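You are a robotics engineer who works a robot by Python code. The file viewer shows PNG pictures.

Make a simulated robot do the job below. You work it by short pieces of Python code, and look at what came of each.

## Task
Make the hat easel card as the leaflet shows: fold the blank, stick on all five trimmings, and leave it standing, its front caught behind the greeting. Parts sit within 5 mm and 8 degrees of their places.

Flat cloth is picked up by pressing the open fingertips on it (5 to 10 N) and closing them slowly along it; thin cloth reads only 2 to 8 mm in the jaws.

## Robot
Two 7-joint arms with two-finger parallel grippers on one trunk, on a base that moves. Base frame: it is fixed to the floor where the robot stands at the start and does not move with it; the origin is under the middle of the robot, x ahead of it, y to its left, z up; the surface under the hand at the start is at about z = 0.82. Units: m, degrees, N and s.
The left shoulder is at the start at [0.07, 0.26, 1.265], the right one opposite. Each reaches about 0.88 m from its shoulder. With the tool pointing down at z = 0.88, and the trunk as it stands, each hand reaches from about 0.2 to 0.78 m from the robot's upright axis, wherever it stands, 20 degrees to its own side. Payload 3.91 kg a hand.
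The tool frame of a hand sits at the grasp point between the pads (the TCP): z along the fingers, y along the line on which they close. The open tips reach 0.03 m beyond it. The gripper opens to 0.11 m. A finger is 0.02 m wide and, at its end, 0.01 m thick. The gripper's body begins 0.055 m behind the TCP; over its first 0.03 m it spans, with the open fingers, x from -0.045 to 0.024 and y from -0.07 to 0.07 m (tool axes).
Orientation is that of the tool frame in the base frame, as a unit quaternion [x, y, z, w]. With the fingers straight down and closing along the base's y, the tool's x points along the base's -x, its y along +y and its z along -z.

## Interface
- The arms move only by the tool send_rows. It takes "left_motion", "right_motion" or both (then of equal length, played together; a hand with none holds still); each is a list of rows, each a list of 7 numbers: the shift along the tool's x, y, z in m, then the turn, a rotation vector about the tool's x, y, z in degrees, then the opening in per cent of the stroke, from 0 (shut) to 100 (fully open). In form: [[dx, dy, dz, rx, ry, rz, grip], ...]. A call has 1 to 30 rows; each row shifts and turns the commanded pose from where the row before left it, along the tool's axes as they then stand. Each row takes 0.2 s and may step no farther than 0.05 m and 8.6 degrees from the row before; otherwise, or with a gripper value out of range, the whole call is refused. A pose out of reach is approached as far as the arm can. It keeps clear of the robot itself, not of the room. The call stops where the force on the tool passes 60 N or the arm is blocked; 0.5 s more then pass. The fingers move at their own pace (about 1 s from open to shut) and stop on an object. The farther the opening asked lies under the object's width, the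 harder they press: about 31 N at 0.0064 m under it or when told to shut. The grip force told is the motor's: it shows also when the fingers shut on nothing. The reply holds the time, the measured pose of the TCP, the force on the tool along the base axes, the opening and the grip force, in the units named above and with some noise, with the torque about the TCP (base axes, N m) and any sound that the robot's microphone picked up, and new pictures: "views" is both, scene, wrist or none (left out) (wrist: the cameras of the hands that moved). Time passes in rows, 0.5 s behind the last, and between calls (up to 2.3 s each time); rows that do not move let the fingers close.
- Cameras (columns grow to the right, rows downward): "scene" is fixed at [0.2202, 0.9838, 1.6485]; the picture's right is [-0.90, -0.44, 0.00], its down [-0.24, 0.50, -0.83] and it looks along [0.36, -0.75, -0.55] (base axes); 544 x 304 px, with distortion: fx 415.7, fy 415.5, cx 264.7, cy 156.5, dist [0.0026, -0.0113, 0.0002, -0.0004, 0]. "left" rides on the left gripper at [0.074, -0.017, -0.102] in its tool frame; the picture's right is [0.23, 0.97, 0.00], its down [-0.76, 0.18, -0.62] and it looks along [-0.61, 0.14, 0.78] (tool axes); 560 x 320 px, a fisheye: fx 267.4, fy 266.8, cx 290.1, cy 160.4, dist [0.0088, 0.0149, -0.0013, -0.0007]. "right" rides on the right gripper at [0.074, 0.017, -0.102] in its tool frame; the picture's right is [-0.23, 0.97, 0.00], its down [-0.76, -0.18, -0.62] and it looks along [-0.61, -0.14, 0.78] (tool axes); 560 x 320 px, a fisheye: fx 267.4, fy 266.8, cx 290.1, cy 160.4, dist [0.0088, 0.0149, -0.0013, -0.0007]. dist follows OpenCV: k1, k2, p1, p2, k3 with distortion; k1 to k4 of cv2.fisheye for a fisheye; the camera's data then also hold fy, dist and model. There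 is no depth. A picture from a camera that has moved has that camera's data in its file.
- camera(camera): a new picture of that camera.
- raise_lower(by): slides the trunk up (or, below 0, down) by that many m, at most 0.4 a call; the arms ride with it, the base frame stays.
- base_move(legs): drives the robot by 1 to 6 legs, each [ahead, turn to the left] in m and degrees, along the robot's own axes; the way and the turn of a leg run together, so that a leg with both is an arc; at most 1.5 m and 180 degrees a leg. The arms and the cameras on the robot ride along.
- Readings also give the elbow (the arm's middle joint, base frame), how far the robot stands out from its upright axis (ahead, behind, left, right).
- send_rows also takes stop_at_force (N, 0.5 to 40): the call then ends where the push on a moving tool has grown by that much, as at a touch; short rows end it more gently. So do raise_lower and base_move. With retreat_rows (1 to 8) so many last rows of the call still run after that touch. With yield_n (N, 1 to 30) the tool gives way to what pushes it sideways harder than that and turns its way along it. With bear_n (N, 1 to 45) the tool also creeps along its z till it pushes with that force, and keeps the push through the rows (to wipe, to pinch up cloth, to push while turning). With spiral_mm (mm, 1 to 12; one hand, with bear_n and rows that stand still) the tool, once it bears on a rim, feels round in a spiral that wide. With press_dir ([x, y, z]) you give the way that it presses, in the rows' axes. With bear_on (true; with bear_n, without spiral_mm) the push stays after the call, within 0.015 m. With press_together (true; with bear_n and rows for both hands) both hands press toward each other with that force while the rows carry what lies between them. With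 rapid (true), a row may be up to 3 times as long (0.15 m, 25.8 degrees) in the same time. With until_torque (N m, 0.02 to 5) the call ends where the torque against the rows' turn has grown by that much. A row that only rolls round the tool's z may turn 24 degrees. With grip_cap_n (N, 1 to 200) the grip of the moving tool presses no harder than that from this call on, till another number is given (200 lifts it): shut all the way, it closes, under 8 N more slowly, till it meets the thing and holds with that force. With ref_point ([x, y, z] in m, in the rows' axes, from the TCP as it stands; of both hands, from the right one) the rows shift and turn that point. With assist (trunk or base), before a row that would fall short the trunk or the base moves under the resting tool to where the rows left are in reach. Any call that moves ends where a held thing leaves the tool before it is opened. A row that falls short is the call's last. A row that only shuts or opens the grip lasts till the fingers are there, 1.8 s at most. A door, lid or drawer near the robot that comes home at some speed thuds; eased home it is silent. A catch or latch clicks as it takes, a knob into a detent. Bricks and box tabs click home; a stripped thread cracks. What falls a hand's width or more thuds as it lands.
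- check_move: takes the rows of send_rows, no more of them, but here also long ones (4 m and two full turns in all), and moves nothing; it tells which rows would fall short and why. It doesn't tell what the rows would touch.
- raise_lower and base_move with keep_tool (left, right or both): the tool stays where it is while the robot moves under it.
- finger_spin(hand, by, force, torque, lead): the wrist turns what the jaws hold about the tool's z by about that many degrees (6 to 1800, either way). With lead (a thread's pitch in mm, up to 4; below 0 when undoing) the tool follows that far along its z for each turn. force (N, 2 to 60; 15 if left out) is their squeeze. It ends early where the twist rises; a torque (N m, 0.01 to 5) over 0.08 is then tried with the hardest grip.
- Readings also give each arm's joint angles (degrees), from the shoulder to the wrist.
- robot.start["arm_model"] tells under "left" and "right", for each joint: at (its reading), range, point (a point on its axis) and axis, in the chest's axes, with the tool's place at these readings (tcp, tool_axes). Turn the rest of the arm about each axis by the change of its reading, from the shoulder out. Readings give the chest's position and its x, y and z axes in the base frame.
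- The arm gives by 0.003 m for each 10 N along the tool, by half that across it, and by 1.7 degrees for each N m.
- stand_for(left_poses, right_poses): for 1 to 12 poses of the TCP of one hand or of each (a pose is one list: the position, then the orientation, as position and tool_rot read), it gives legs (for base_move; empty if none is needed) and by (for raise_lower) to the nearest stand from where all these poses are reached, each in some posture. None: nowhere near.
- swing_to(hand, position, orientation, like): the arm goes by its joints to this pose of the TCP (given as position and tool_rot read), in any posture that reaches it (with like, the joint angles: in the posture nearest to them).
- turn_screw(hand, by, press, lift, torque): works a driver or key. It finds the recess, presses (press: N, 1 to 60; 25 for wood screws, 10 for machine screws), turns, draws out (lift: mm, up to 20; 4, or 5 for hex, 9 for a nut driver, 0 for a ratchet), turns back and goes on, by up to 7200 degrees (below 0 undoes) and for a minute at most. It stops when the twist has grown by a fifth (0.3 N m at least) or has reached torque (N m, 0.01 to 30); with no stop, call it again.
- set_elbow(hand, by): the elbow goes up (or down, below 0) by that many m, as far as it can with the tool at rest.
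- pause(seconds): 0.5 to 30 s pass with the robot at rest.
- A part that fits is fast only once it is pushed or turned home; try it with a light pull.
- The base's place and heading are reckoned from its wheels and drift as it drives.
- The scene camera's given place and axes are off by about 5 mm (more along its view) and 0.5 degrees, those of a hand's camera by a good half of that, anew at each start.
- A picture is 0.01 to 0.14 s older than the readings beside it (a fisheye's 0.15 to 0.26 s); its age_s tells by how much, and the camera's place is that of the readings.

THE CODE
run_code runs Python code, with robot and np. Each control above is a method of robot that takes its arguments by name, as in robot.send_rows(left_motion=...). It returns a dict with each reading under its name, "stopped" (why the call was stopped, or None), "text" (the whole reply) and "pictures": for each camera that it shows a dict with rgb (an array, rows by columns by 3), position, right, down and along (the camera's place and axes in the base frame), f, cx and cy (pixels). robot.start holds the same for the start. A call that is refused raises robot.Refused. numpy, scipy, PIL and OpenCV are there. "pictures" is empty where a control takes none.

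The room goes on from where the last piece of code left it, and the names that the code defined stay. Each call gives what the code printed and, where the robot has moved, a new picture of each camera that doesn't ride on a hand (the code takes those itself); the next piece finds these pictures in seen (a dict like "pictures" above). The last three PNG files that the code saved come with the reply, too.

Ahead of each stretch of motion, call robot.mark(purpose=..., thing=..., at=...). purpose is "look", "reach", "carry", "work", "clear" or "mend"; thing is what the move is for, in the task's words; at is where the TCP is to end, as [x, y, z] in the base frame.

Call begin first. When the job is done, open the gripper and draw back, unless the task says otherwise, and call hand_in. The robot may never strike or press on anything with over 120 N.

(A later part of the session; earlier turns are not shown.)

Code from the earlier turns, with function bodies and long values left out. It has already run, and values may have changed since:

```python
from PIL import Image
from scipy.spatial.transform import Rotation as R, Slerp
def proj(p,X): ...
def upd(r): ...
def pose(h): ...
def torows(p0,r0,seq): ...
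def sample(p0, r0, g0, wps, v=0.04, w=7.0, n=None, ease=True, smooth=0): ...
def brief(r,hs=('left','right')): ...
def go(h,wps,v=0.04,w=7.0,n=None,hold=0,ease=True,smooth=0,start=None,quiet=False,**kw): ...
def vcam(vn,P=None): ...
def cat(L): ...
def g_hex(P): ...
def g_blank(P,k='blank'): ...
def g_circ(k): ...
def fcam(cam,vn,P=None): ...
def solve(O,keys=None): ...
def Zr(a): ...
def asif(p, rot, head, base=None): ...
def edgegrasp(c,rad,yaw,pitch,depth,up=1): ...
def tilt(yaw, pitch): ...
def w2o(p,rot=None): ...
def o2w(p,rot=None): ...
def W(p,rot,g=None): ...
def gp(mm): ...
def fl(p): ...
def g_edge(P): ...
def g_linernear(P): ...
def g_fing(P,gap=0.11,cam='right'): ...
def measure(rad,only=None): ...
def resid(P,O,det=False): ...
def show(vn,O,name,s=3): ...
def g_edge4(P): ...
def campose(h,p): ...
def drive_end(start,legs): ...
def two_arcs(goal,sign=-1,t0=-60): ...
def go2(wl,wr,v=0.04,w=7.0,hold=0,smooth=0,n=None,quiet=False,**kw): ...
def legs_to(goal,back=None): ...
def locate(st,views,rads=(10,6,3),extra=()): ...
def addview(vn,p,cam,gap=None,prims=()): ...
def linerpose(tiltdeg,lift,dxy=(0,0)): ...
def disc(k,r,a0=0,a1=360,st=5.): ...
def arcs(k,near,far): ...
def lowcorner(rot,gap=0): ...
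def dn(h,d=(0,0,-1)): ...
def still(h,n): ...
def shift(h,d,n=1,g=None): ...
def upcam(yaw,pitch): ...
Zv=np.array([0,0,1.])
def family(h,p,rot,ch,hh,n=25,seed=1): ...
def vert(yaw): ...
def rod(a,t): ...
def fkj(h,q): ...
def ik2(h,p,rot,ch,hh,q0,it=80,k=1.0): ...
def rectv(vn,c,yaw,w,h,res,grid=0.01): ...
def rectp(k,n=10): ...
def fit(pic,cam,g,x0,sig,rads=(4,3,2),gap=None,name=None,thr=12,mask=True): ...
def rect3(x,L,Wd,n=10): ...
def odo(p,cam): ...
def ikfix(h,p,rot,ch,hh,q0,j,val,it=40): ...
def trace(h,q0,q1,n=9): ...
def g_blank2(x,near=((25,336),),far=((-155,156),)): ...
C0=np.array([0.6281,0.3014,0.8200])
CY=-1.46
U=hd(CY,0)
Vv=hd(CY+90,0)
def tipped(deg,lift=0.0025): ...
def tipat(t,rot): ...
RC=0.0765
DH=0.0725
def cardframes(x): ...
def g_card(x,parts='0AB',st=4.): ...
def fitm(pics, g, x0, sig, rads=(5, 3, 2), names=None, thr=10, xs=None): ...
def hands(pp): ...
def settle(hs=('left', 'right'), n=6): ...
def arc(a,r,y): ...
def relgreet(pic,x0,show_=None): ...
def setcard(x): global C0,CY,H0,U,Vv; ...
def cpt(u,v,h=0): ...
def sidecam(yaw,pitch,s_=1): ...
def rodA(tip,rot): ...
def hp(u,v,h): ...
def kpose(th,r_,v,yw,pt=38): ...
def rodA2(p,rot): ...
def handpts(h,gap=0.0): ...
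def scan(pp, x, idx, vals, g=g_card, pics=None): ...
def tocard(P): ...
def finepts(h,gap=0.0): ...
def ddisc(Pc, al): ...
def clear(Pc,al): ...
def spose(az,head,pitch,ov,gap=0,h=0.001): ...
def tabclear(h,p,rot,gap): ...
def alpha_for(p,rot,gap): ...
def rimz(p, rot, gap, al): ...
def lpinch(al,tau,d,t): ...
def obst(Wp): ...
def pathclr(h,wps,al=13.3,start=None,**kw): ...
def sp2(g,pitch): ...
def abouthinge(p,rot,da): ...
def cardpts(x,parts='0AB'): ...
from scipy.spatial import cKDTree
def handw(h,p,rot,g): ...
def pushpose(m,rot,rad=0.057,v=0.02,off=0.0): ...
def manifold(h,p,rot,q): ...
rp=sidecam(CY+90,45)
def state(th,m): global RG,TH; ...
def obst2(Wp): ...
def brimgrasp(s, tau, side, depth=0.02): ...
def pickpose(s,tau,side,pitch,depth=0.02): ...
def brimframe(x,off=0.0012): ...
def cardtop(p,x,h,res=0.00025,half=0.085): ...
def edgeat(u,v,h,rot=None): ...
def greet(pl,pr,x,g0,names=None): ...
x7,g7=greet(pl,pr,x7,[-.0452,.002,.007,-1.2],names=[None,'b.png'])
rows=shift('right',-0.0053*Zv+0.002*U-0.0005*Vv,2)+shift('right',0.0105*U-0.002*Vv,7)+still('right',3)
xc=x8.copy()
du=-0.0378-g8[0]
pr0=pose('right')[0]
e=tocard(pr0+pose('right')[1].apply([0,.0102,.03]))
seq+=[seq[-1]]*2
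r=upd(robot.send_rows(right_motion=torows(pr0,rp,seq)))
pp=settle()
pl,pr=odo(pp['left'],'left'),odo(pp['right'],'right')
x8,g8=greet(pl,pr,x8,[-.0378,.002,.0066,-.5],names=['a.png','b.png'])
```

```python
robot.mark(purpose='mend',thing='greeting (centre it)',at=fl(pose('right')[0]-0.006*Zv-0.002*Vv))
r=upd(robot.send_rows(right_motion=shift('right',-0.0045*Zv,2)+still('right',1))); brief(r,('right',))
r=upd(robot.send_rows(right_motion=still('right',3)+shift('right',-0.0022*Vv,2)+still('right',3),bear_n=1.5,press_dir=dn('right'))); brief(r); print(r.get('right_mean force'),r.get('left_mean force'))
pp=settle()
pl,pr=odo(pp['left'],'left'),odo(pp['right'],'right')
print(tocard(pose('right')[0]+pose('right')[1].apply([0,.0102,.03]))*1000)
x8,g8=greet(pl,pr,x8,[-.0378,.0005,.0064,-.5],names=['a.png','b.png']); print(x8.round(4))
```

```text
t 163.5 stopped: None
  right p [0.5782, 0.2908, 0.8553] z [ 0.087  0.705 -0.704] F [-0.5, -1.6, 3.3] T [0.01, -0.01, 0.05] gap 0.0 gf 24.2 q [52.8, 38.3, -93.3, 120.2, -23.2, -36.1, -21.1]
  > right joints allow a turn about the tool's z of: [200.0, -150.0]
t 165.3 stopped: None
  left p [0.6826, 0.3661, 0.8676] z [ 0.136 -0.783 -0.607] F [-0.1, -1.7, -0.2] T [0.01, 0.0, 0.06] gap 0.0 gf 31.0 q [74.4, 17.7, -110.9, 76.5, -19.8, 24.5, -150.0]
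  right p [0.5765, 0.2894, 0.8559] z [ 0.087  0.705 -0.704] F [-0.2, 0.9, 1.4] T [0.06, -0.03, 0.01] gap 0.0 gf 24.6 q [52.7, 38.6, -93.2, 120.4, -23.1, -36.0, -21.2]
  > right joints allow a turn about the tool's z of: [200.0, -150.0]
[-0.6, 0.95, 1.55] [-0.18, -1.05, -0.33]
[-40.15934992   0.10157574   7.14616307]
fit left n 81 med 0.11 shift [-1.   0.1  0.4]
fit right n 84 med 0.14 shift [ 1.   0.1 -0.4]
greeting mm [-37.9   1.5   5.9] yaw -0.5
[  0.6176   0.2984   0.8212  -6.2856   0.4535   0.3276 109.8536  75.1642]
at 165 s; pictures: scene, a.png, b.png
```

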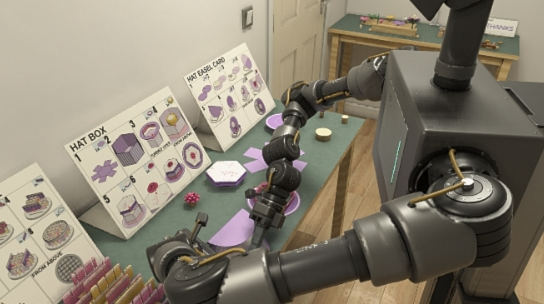

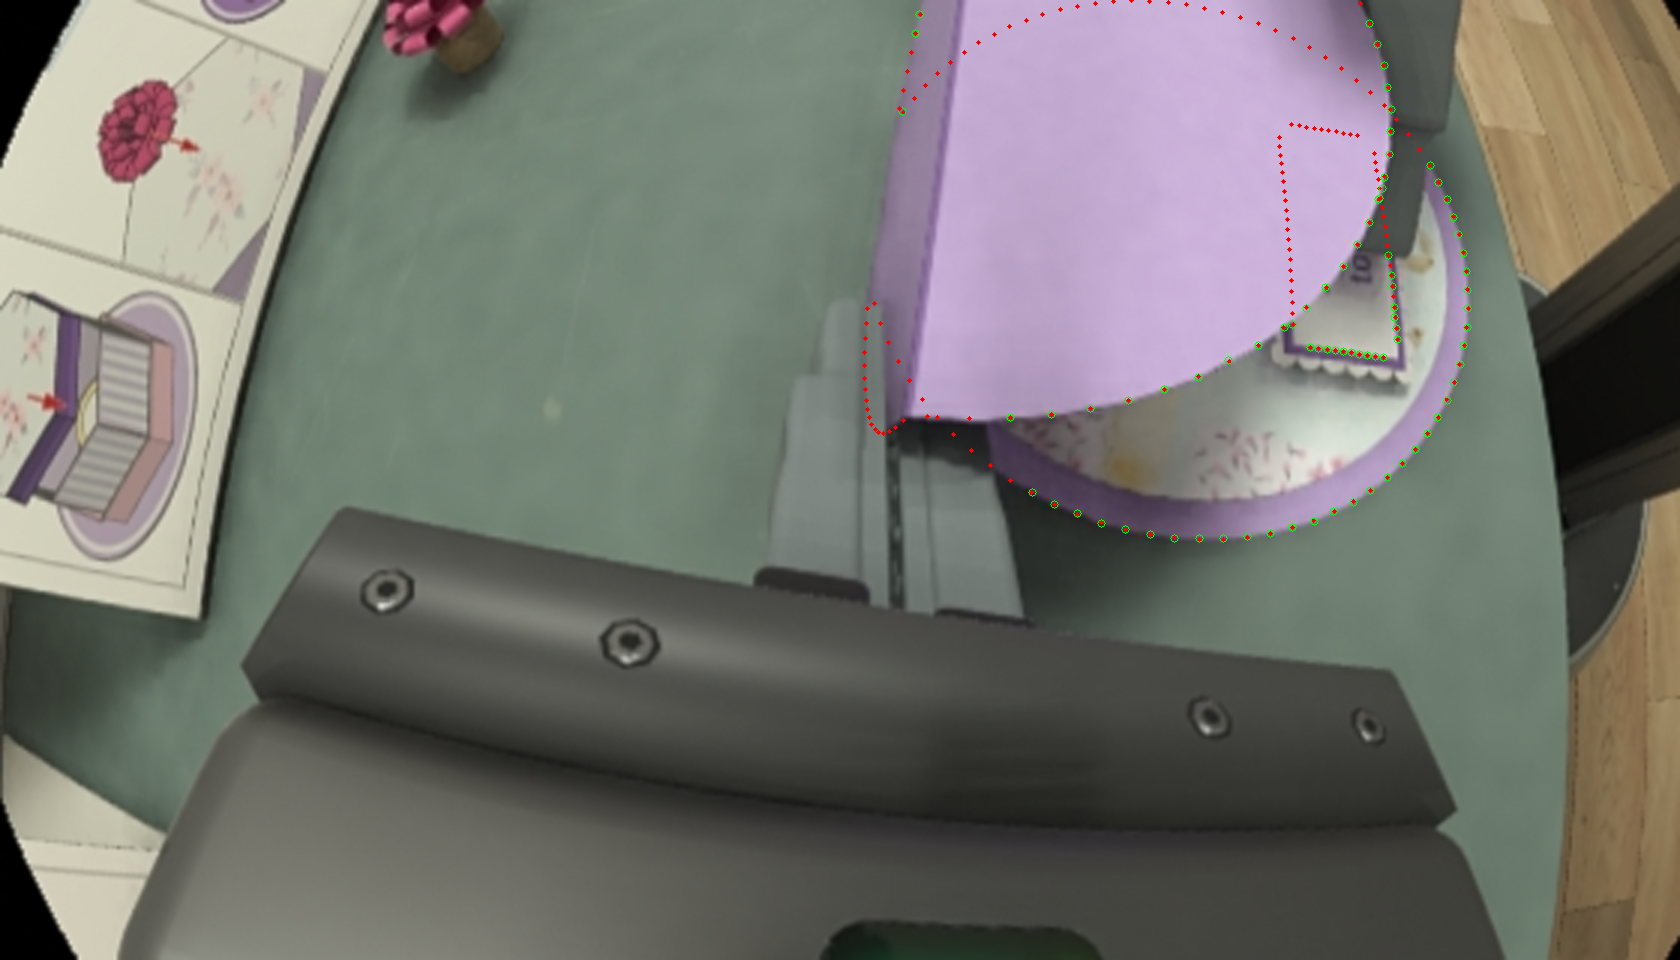

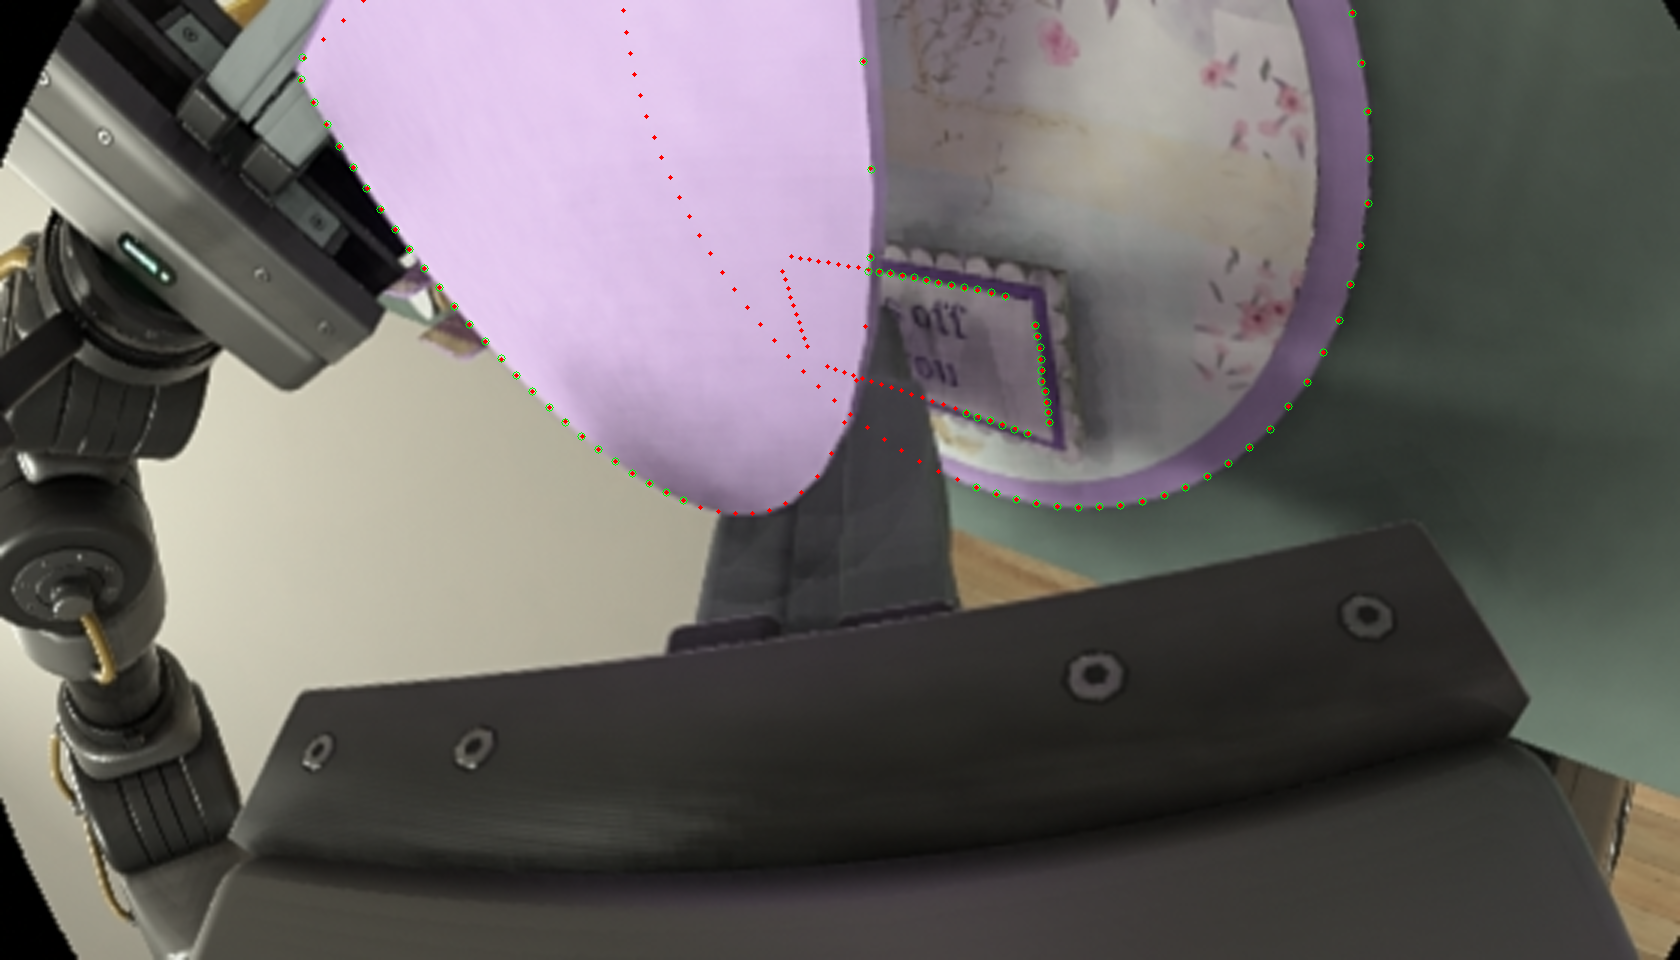

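```python
robot.mark(purpose='mend',thing='greeting (press it on)',at=fl(pose('right')[0]))
r=upd(robot.send_rows(right_motion=shift('right',0.0008*Vv+0.0007*U,1)+still('right',16),bear_n=20,press_dir=dn('right'))); brief(r); print(r.get('right_mean force'),r.get('left_mean force'))
pr0,rr0=pose('right'); print(tocard(pr0+rr0.apply([0,.0102,.03]))*1000)
robot.mark(purpose='mend',thing='greeting (try whether it holds)',at=fl(edgeat(-.0665,.0015,.003)))
seq=[(pr0+0.005*Zv,rr0,0),(pr0+0.011*Zv-0.002*U,rr0,0),(pr0+0.012*Zv-0.015*U,rr0,0),(pr0+0.011*Zv-0.028*U,rr0,0)]
r=upd(robot.send_rows(right_motion=torows(pr0,rr0,seq))); brief(r,('right',)); print(tocard(pose('right')[0]+pose('right')[1].apply([0,.0102,.03]))*1000)
r=go('right',[(edgeat(-.0685,.0015,.008),rp,0),(edgeat(-.0665,.0015,.0032),rp,0)],v=.004,ease=False,hold=3); print(r.get('right_mean force'),r.get('left_mean force'))
pp=settle()
pl,pr=odo(pp['left'],'left'),odo(pp['right'],'right')
print(tocard(pose('right')[0]+pose('right')[1].apply([0,.0102,.03]))*1000)
x8,g8=greet(pl,pr,x8,[-.0378,.0015,.0064,-.5],names=['a.png','b.png']); print(x8.round(4))
```

```text
t 168.9 stopped: None
  left p [0.6825, 0.3663, 0.8673] z [ 0.139 -0.782 -0.607] F [1.5, 0.7, -3.5] T [0.05, -0.03, 0.12] gap 0.0 gf 30.5 q [74.4, 17.7, -110.9, 76.4, -19.7, 24.4, -150.0]
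  right p [0.5783, 0.2895, 0.8558] z [ 0.088  0.714 -0.695] F [-1.9, -2.3, 19.4] T [0.18, -0.01, 0.02] gap 0.0 gf 24.1 q [51.8, 38.9, -92.9, 119.9, -21.8, -35.2, -22.9]
  > right joints allow a turn about the tool's z of: [200.0, -150.0]
[-1.72, -3.8, 19.11] [2.53, 1.62, -3.41]
[-38.02091622   0.77128405   7.4208992 ]
t 170.2 stopped: None
  right p [0.5507, 0.2938, 0.858] z [ 0.085  0.707 -0.702] F [0.4, -0.2, 0.0] T [0.0, 0.0, -0.03] gap 0.0 gf 24.4 q [50.6, 37.4, -93.3, 123.5, -22.7, -40.8, -21.4]
  > right joints allow a turn about the tool's z of: [200.0, -150.0]
[-65.98161936   1.61040358   9.46586668]
t 171.5 stopped: None
  right p [0.5491, 0.2944, 0.8509] z [ 0.093  0.698 -0.71 ] F [-0.5, -0.1, 0.4] T [-0.01, -0.01, 0.01] gap 0.0 gf 24.1 q [49.7, 37.0, -93.4, 122.9, -21.9, -41.7, -22.4]
  > right joints allow a turn about the tool's z of: [200.0, -150.0]
[0.13, 0.34, -0.11] [-0.1, -0.18, 0.51]
[-67.73871989   1.54838788   2.40539958]
fit left n 85 med 0.11 shift [-0.5  0.4  0.4]
fit right n 118 med 0.13 shift [ 0.4 -0.5 -0.3]
greeting mm [-37.6   1.6   6.6] yaw -0.3
[  0.618    0.299    0.8211  -6.4408   0.3977   0.3016 109.6233  75.1863]
at 172 s; pictures: scene, a.png, b.png
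```

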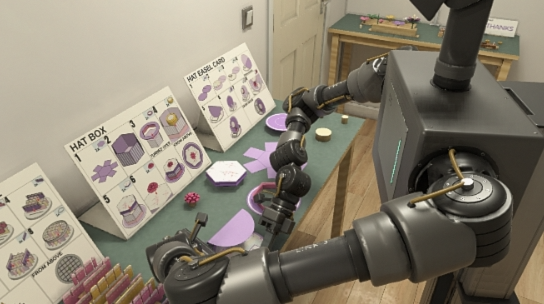

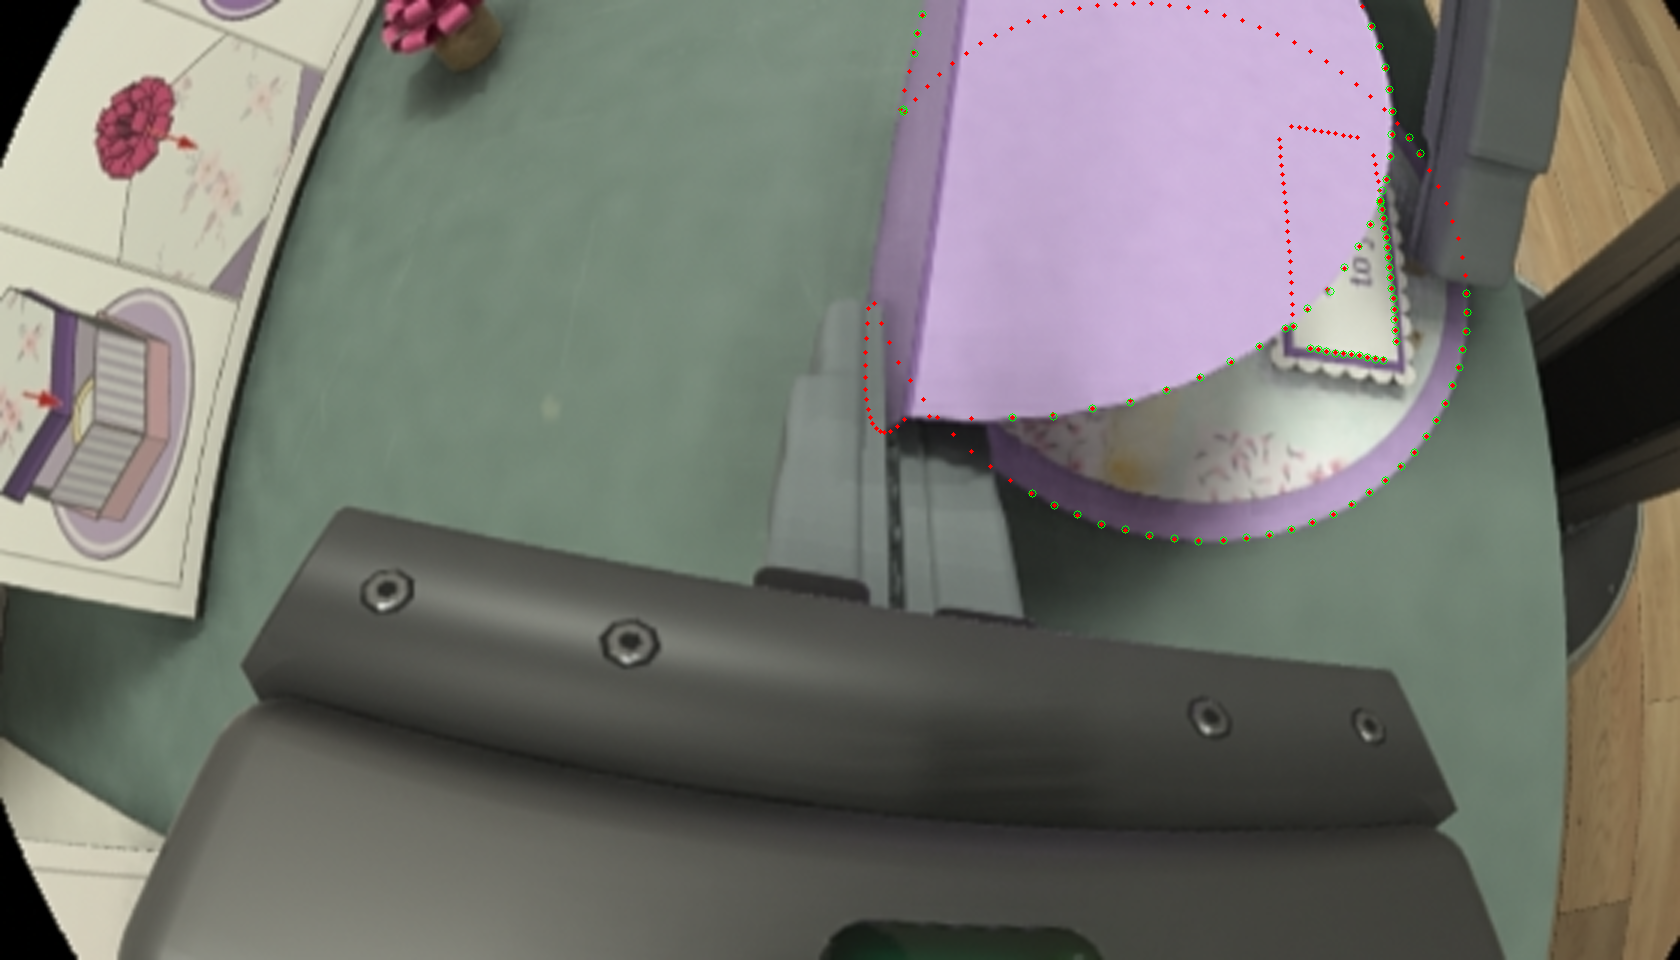

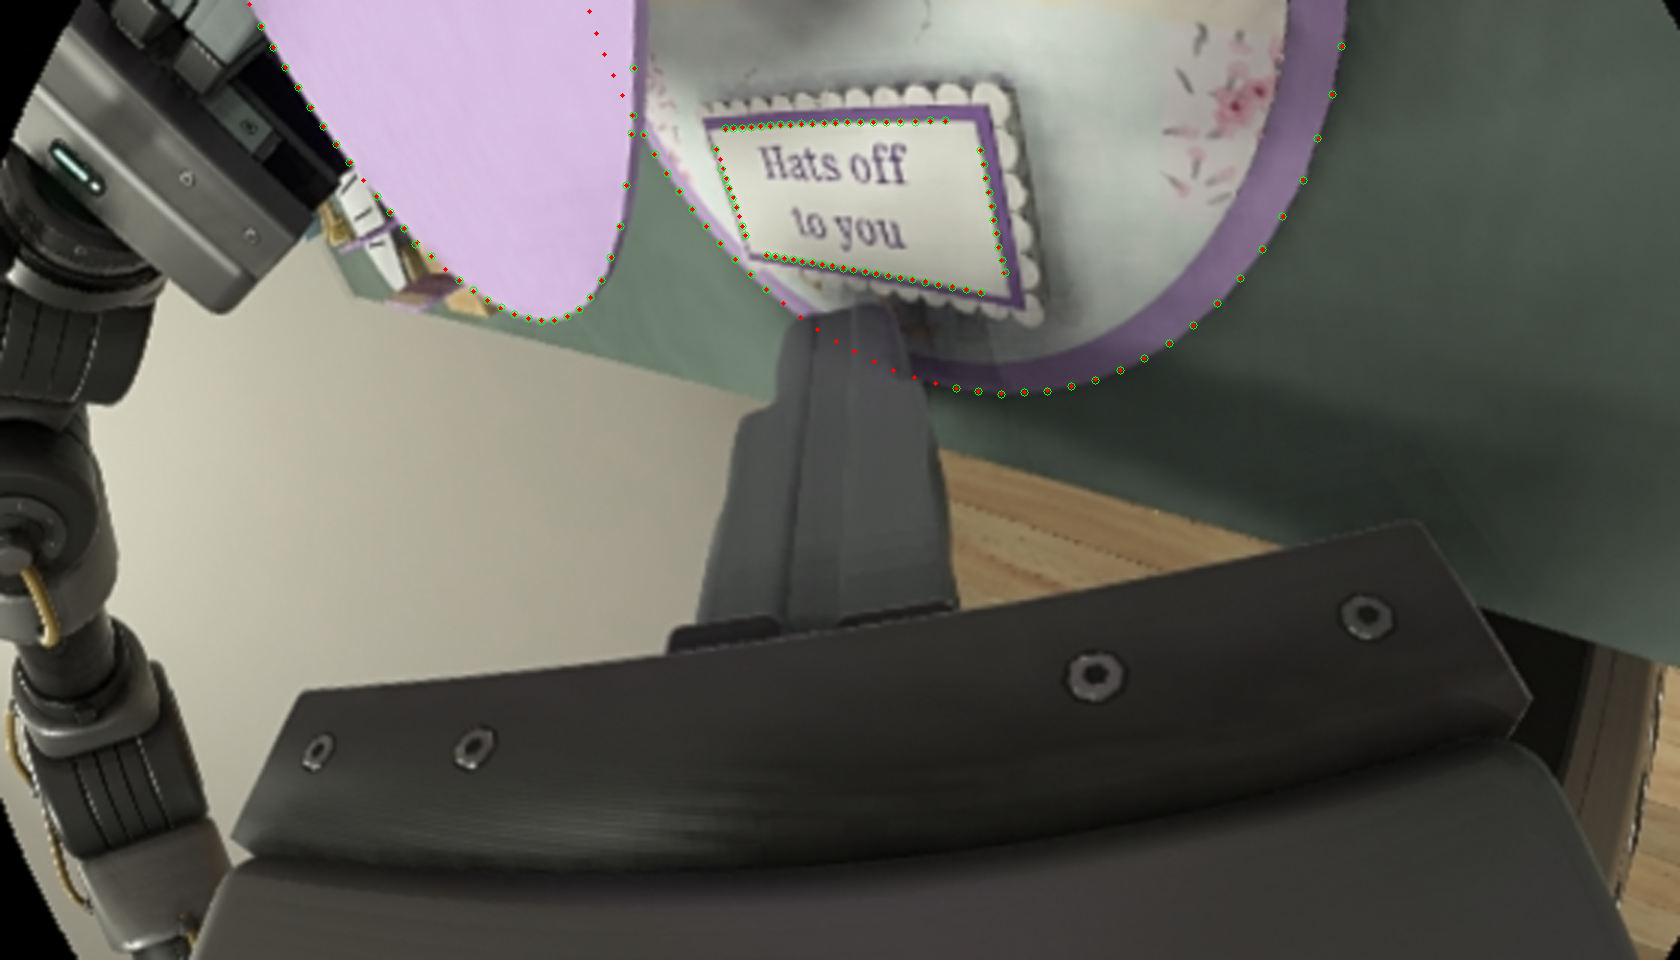

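```python
r=upd(robot.send_rows(right_motion=shift('right',0.003*U,1)+shift('right',0.0018*U,3)+still('right',5),stop_at_force=2.5)); brief(r); print(r.get('right_mean force'),r.get('left_mean force'))
pp=settle()
pl,pr=odo(pp['left'],'left'),odo(pp['right'],'right')
print(tocard(pose('right')[0]+pose('right')[1].apply([0,.0102,.03]))*1000)
x8,g8=greet(pl,pr,x8,[-.0372,.0015,.0064,-.5],names=[None,'b.png']); print(x8.round(4))
```

```text
t 173.5 stopped: None
  left p [0.683, 0.366, 0.8671] z [ 0.131 -0.784 -0.606] F [0.9, -0.4, 0.3] T [0.03, 0.01, 0.02] gap 0.0 gf 30.9 q [74.4, 17.5, -110.8, 76.2, -19.9, 24.8, -149.7]
  right p [0.5532, 0.2942, 0.8511] z [ 0.093  0.7   -0.708] F [0.0, -0.1, 0.0] T [0.02, 0.0, 0.02] gap 0.0 gf 23.9 q [50.0, 37.2, -93.2, 122.4, -22.2, -40.9, -22.2]
  > right joints allow a turn about the tool's z of: [200.0, -150.0]
[-0.02, -0.2, 0.25] [0.05, 0.03, 0.25]
[-63.28350628   1.78119586   2.80283406]
fit left n 83 med 0.09 shift [-0.5  0.4  0.6]
fit right n 114 med 0.14 shift [ 0.5 -0.4 -0.5]
greeting mm [-37.5   1.5   6.6] yaw -0.5
[  0.6179   0.299    0.821   -6.4423   0.36     0.2425 109.5396  75.2627]
at 174 s; pictures: scene, b.png
```

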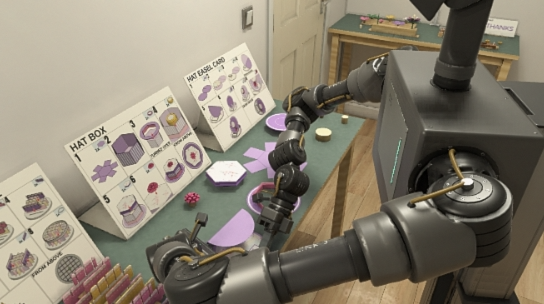

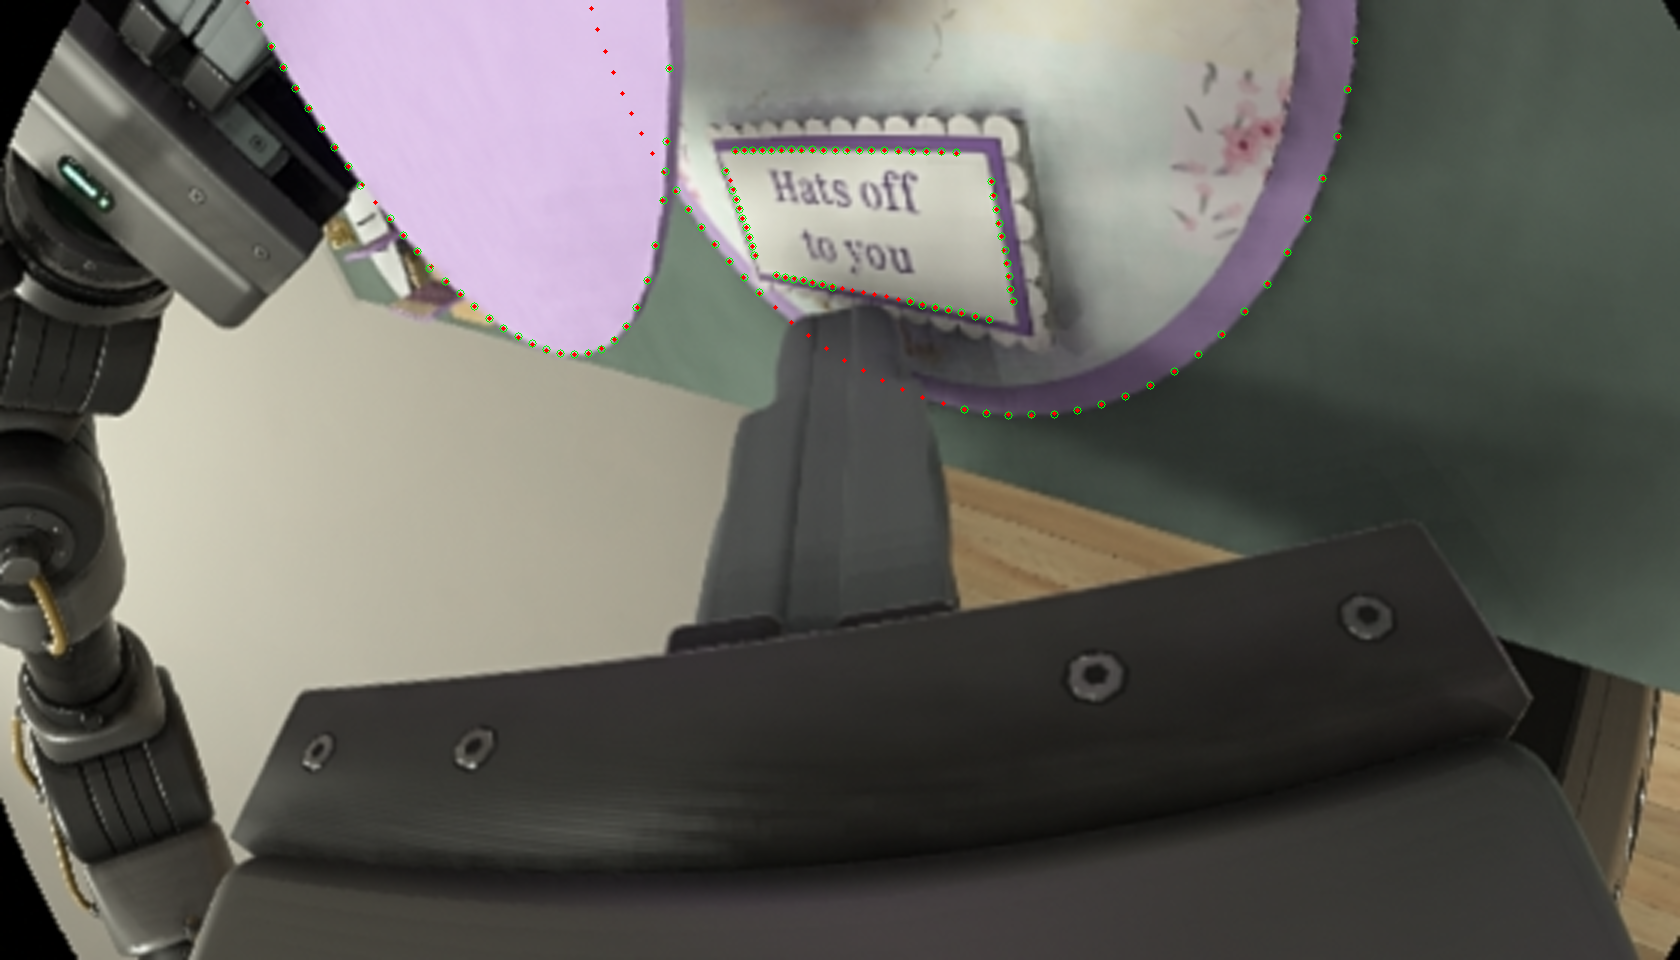

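```python
r=upd(robot.send_rows(right_motion=shift('right',0.001*U,2)+still('right',5),stop_at_force=2.5)); brief(r); print(r.get('right_mean force'),r.get('left_mean force'))
pp=settle()
pl,pr=odo(pp['left'],'left'),odo(pp['right'],'right')
print(tocard(pose('right')[0]+pose('right')[1].apply([0,.0102,.03]))*1000)
x8,g8=greet(pl,pr,x8,[-.0372,.0015,.0064,-.5],names=[None,'b.png']); print(x8.round(4))
```

```text
t 175.1 stopped: None
  left p [0.6833, 0.3662, 0.867] z [ 0.136 -0.784 -0.606] F [3.1, 0.1, -0.3] T [0.06, -0.09, 0.09] gap 0.0 gf 30.8 q [74.3, 17.6, -110.8, 76.3, -19.8, 24.5, -149.8]
  right p [0.5545, 0.2934, 0.8517] z [ 0.093  0.698 -0.71 ] F [-2.3, -0.4, 0.3] T [-0.01, 0.04, 0.01] gap 0.0 gf 24.2 q [50.1, 37.3, -93.2, 122.3, -22.4, -40.5, -22.2]
  > right joints allow a turn about the tool's z of: [200.0, -150.0]
[-2.07, -0.1, 0.83] [2.09, 0.25, -0.32]
[-62.04364622   0.94195549   3.14242768]
fit left n 83 med 0.09 shift [-0.5 -0.   0.6]
fit right n 111 med 0.14 shift [ 0.3  0.1 -0.7]
greeting mm [-37.6   1.7   6.4] yaw -0.4
[  0.6187   0.2987   0.8212  -6.0895   0.3993   0.3008 109.8812  75.2698]
at 175 s; pictures: scene, b.png
```

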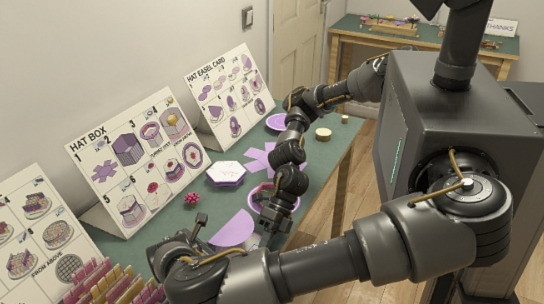

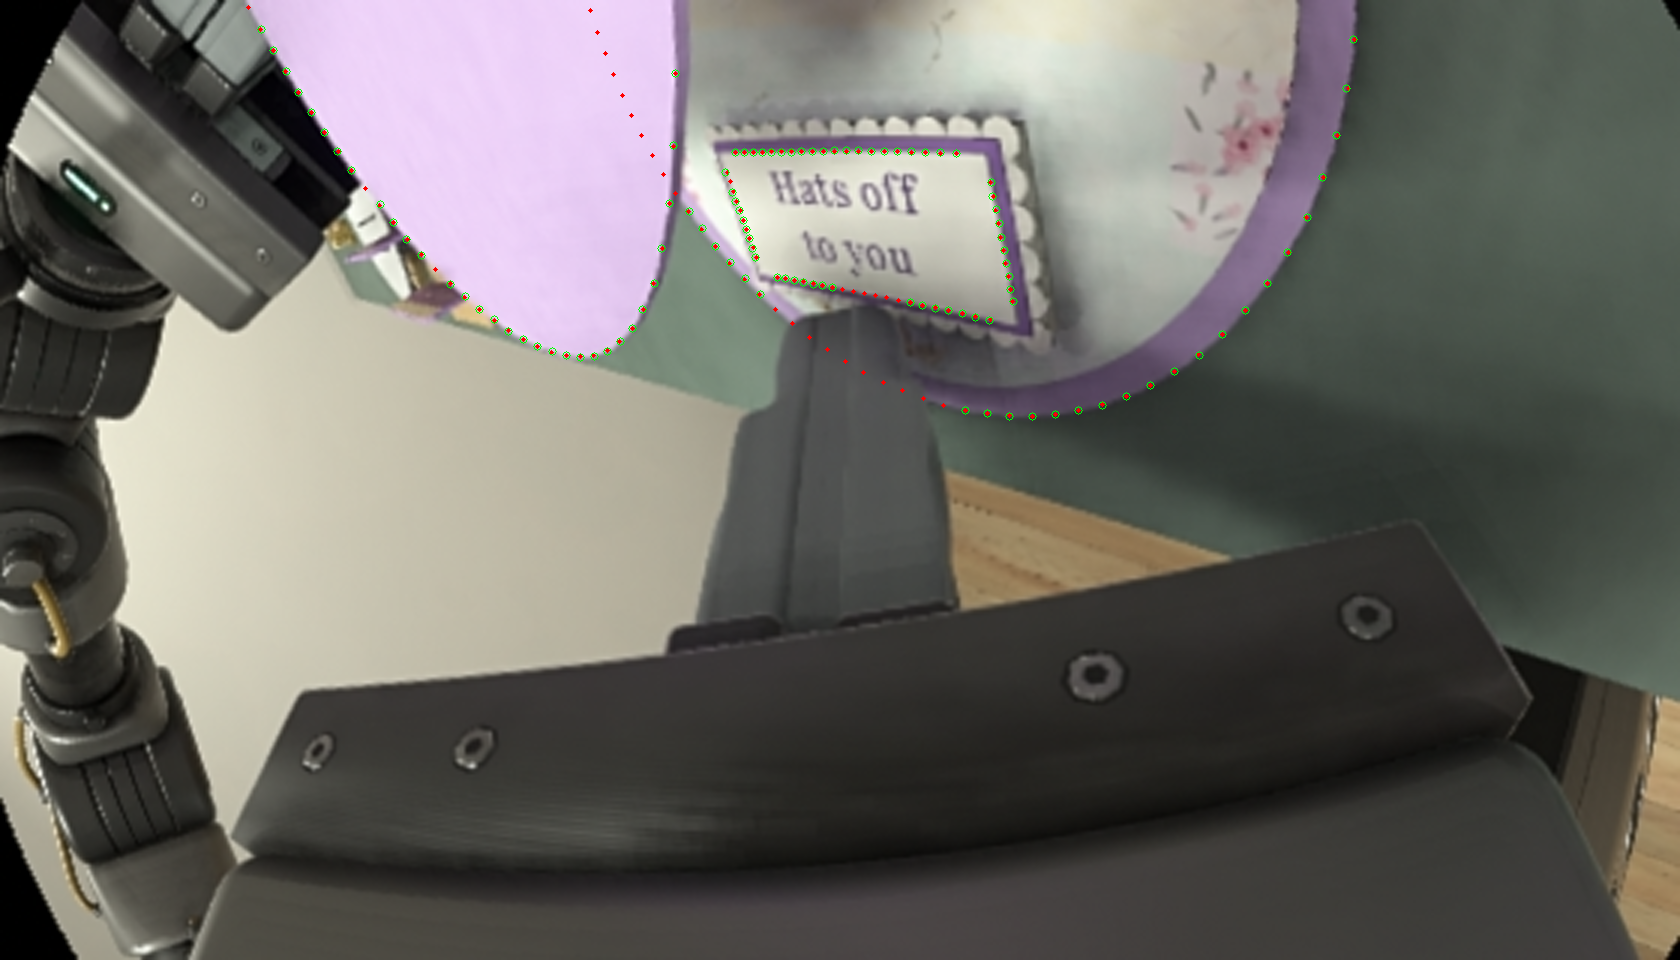

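```python
c,T,ridge,TA,TB=cardframes(x8)
def corners(hinge,gu,gv):
    T2=TA*R.from_euler('y',hinge,degrees=True); c2=ridge-TA.apply([DH,0,0])-T2.apply([DH,0,0])
    return ((proj(pl,c2+T2.apply([[gu-.0152,gv+.0332,.0065],[gu+.0152,gv+.0332,.0065],[-RC,0,0]]))+.5)*3-.5).round()
print('now',corners(x8[6],-.0376,.0016).tolist()); print('x4',corners(113.2,-.0375,-.0004).tolist()); print('x5',corners(125.8,-.0375,-.0004).tolist()); print('x6',corners(127.7,-.0461,.002).tolist())
xc=x8.copy(); setcard(xc); pL,rL=pose('left'); pr0,rr0=pose('right')
DY,DS=11.0,np.array([0.004,-0.016,0]); Cc=C0.copy()
def moved(k):
    Z=Zr(DY*k); return Cc+DS*k+Z.apply(pL-Cc),Z*rL,0
xn=x8.copy(); xn[:3]+=DS; xn[3]+=DY
e0=lambda u,v,h,rot=rr0: cpt(u,v,h)-rot.apply([0,.0102,.03])
w1=[(pr0-0.004*U+0.002*Zv,rr0,0),(pr0-0.008*U+0.016*Zv,rr0,0)]
setcard(xn); rp=sidecam(CY+90,45); cc,T,ridge,TA,TB=cardframes(xn); RG=ridge.copy(); TH=xn[6]+xn[4]
w2=[(edgeat(-.066,.018,.06),rp,0),(edgeat(-.05,.02,.081),rp,0),(pushpose(xn[7],rp,off=0.014),rp,0),(pushpose(xn[7],rp,off=0.006),rp,0)]
sr=w1+sample(*w1[-1][:2],0,w2,n=9,smooth=1); sl=[(pL,rL,0)]*2+[moved(k) for k in (.08,.25,.45,.65,.85,1,1,1,1)]
for (a,b,k) in zip(sl,sr,[0,0,.08,.25,.45,.65,.85,1,1,1,1]):
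    x=x8.copy(); x[:3]+=DS*k; x[3]+=DY*k; Wr=handw('right',b[0],b[1],0)
    print(round(cKDTree(cardpts(x,'AB')).query(Wr)[0].min()*1000),obst2(Wr),obst2(handw('left',a[0],a[1],.001))['rack'])
print(robot.check_move(left_motion=torows(pL,rL,sl),right_motion=torows(pr0,rr0,sr))['text'])
```

```text
now [[1411.0, 368.0], [1288.0, 352.0], [1467.0, 262.0]]
x4 [[1421.0, 347.0], [1293.0, 333.0], [1481.0, 245.0]]
x5 [[1455.0, 289.0], [1301.0, 287.0], [1528.0, 168.0]]
x6 [[1503.0, 290.0], [1346.0, 290.0], [1533.0, 154.0]]
25 {'table': 6, 'rack': 187, 'leaf': 270, 'ring': 62, 'lid': 143, 'pom': 171} 28
33 {'table': 20, 'rack': 187, 'leaf': 280, 'ring': 73, 'lid': 152, 'pom': 178} 28
32 {'table': 26, 'rack': 189, 'leaf': 280, 'ring': 74, 'lid': 151, 'pom': 175} 28
31 {'table': 35, 'rack': 192, 'leaf': 277, 'ring': 76, 'lid': 150, 'pom': 170} 30
29 {'table': 45, 'rack': 196, 'leaf': 276, 'ring': 79, 'lid': 151, 'pom': 167} 33
27 {'table': 56, 'rack': 199, 'leaf': 274, 'ring': 84, 'lid': 153, 'pom': 164} 36
23 {'table': 68, 'rack': 201, 'leaf': 273, 'ring': 91, 'lid': 157, 'pom': 162} 39
19 {'table': 78, 'rack': 202, 'leaf': 268, 'ring': 98, 'lid': 158, 'pom': 159} 42
17 {'table': 80, 'rack': 201, 'leaf': 256, 'ring': 100, 'lid': 153, 'pom': 149} 42
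13 {'table': 77, 'rack': 200, 'leaf': 243, 'ring': 98, 'lid': 146, 'pom': 137} 42
6 {'table': 71, 'rack': 198, 'leaf': 235, 'ring': 93, 'lid': 140, 'pom': 129} 42
every row is in reach
at 175 s; pictures: scene
```

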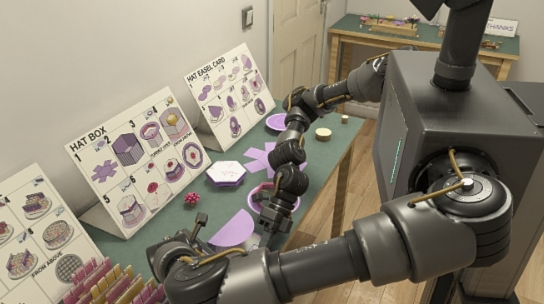

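```python
robot.mark(purpose='reach',thing='blank: outer half',at=fl(sr[-1][0]))
r=upd(robot.send_rows(left_motion=torows(pL,rL,sl+[sl[-1]]*2),right_motion=torows(pr0,rr0,sr+[sr[-1]]*2))); brief(r)
pp=settle()
pl,pr=odo(pp['left'],'left'),odo(pp['right'],'right')
x9=fitm([(pl,'left'),(pr,'right')],lambda x:g_card(x,'0AB'),xn,[.003,.003,.001,2,2,1,3,3],rads=(6,4,2),names=['a.png','b.png']); print(x9.round(4))
x9,g9=greet(pl,None,x9,[-.0376,.0016,.0065,-.4])
```

```text
t 177.8 stopped: None
  left p [0.6717, 0.3606, 0.8672] z [ 0.277 -0.744 -0.607] F [0.6, -0.2, -0.1] T [0.03, 0.01, 0.02] gap 0.0 gf 30.6 q [71.6, 21.7, -107.8, 86.1, -17.4, 9.5, -143.4]
  right p [0.6092, 0.2849, 0.9163] z [-0.059  0.703 -0.709] F [-0.1, 0.3, 0.0] T [-0.02, -0.02, 0.0] gap 0.0 gf 24.2 q [65.1, 40.8, -90.9, 120.0, -36.0, -19.2, -16.4]
  > left joints allow a turn about the tool's z of: [50.0, -350.0]
  > right joints allow a turn about the tool's z of: [190.0, -160.0]
fit left n 60 med 0.17 shift [-0.  -0.2 -0. ]
fit right n 65 med 0.1 shift [0.1 0.2 0.1]
[  0.6221   0.2824   0.821    4.1186   0.2928   0.263  109.9624  75.0646]
fit left n 87 med 0.08 shift [0.  0.  0.1]
greeting mm [-37.5   1.8   6.5] yaw -0.2
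at 178 s; pictures: scene, a.png, b.png
```

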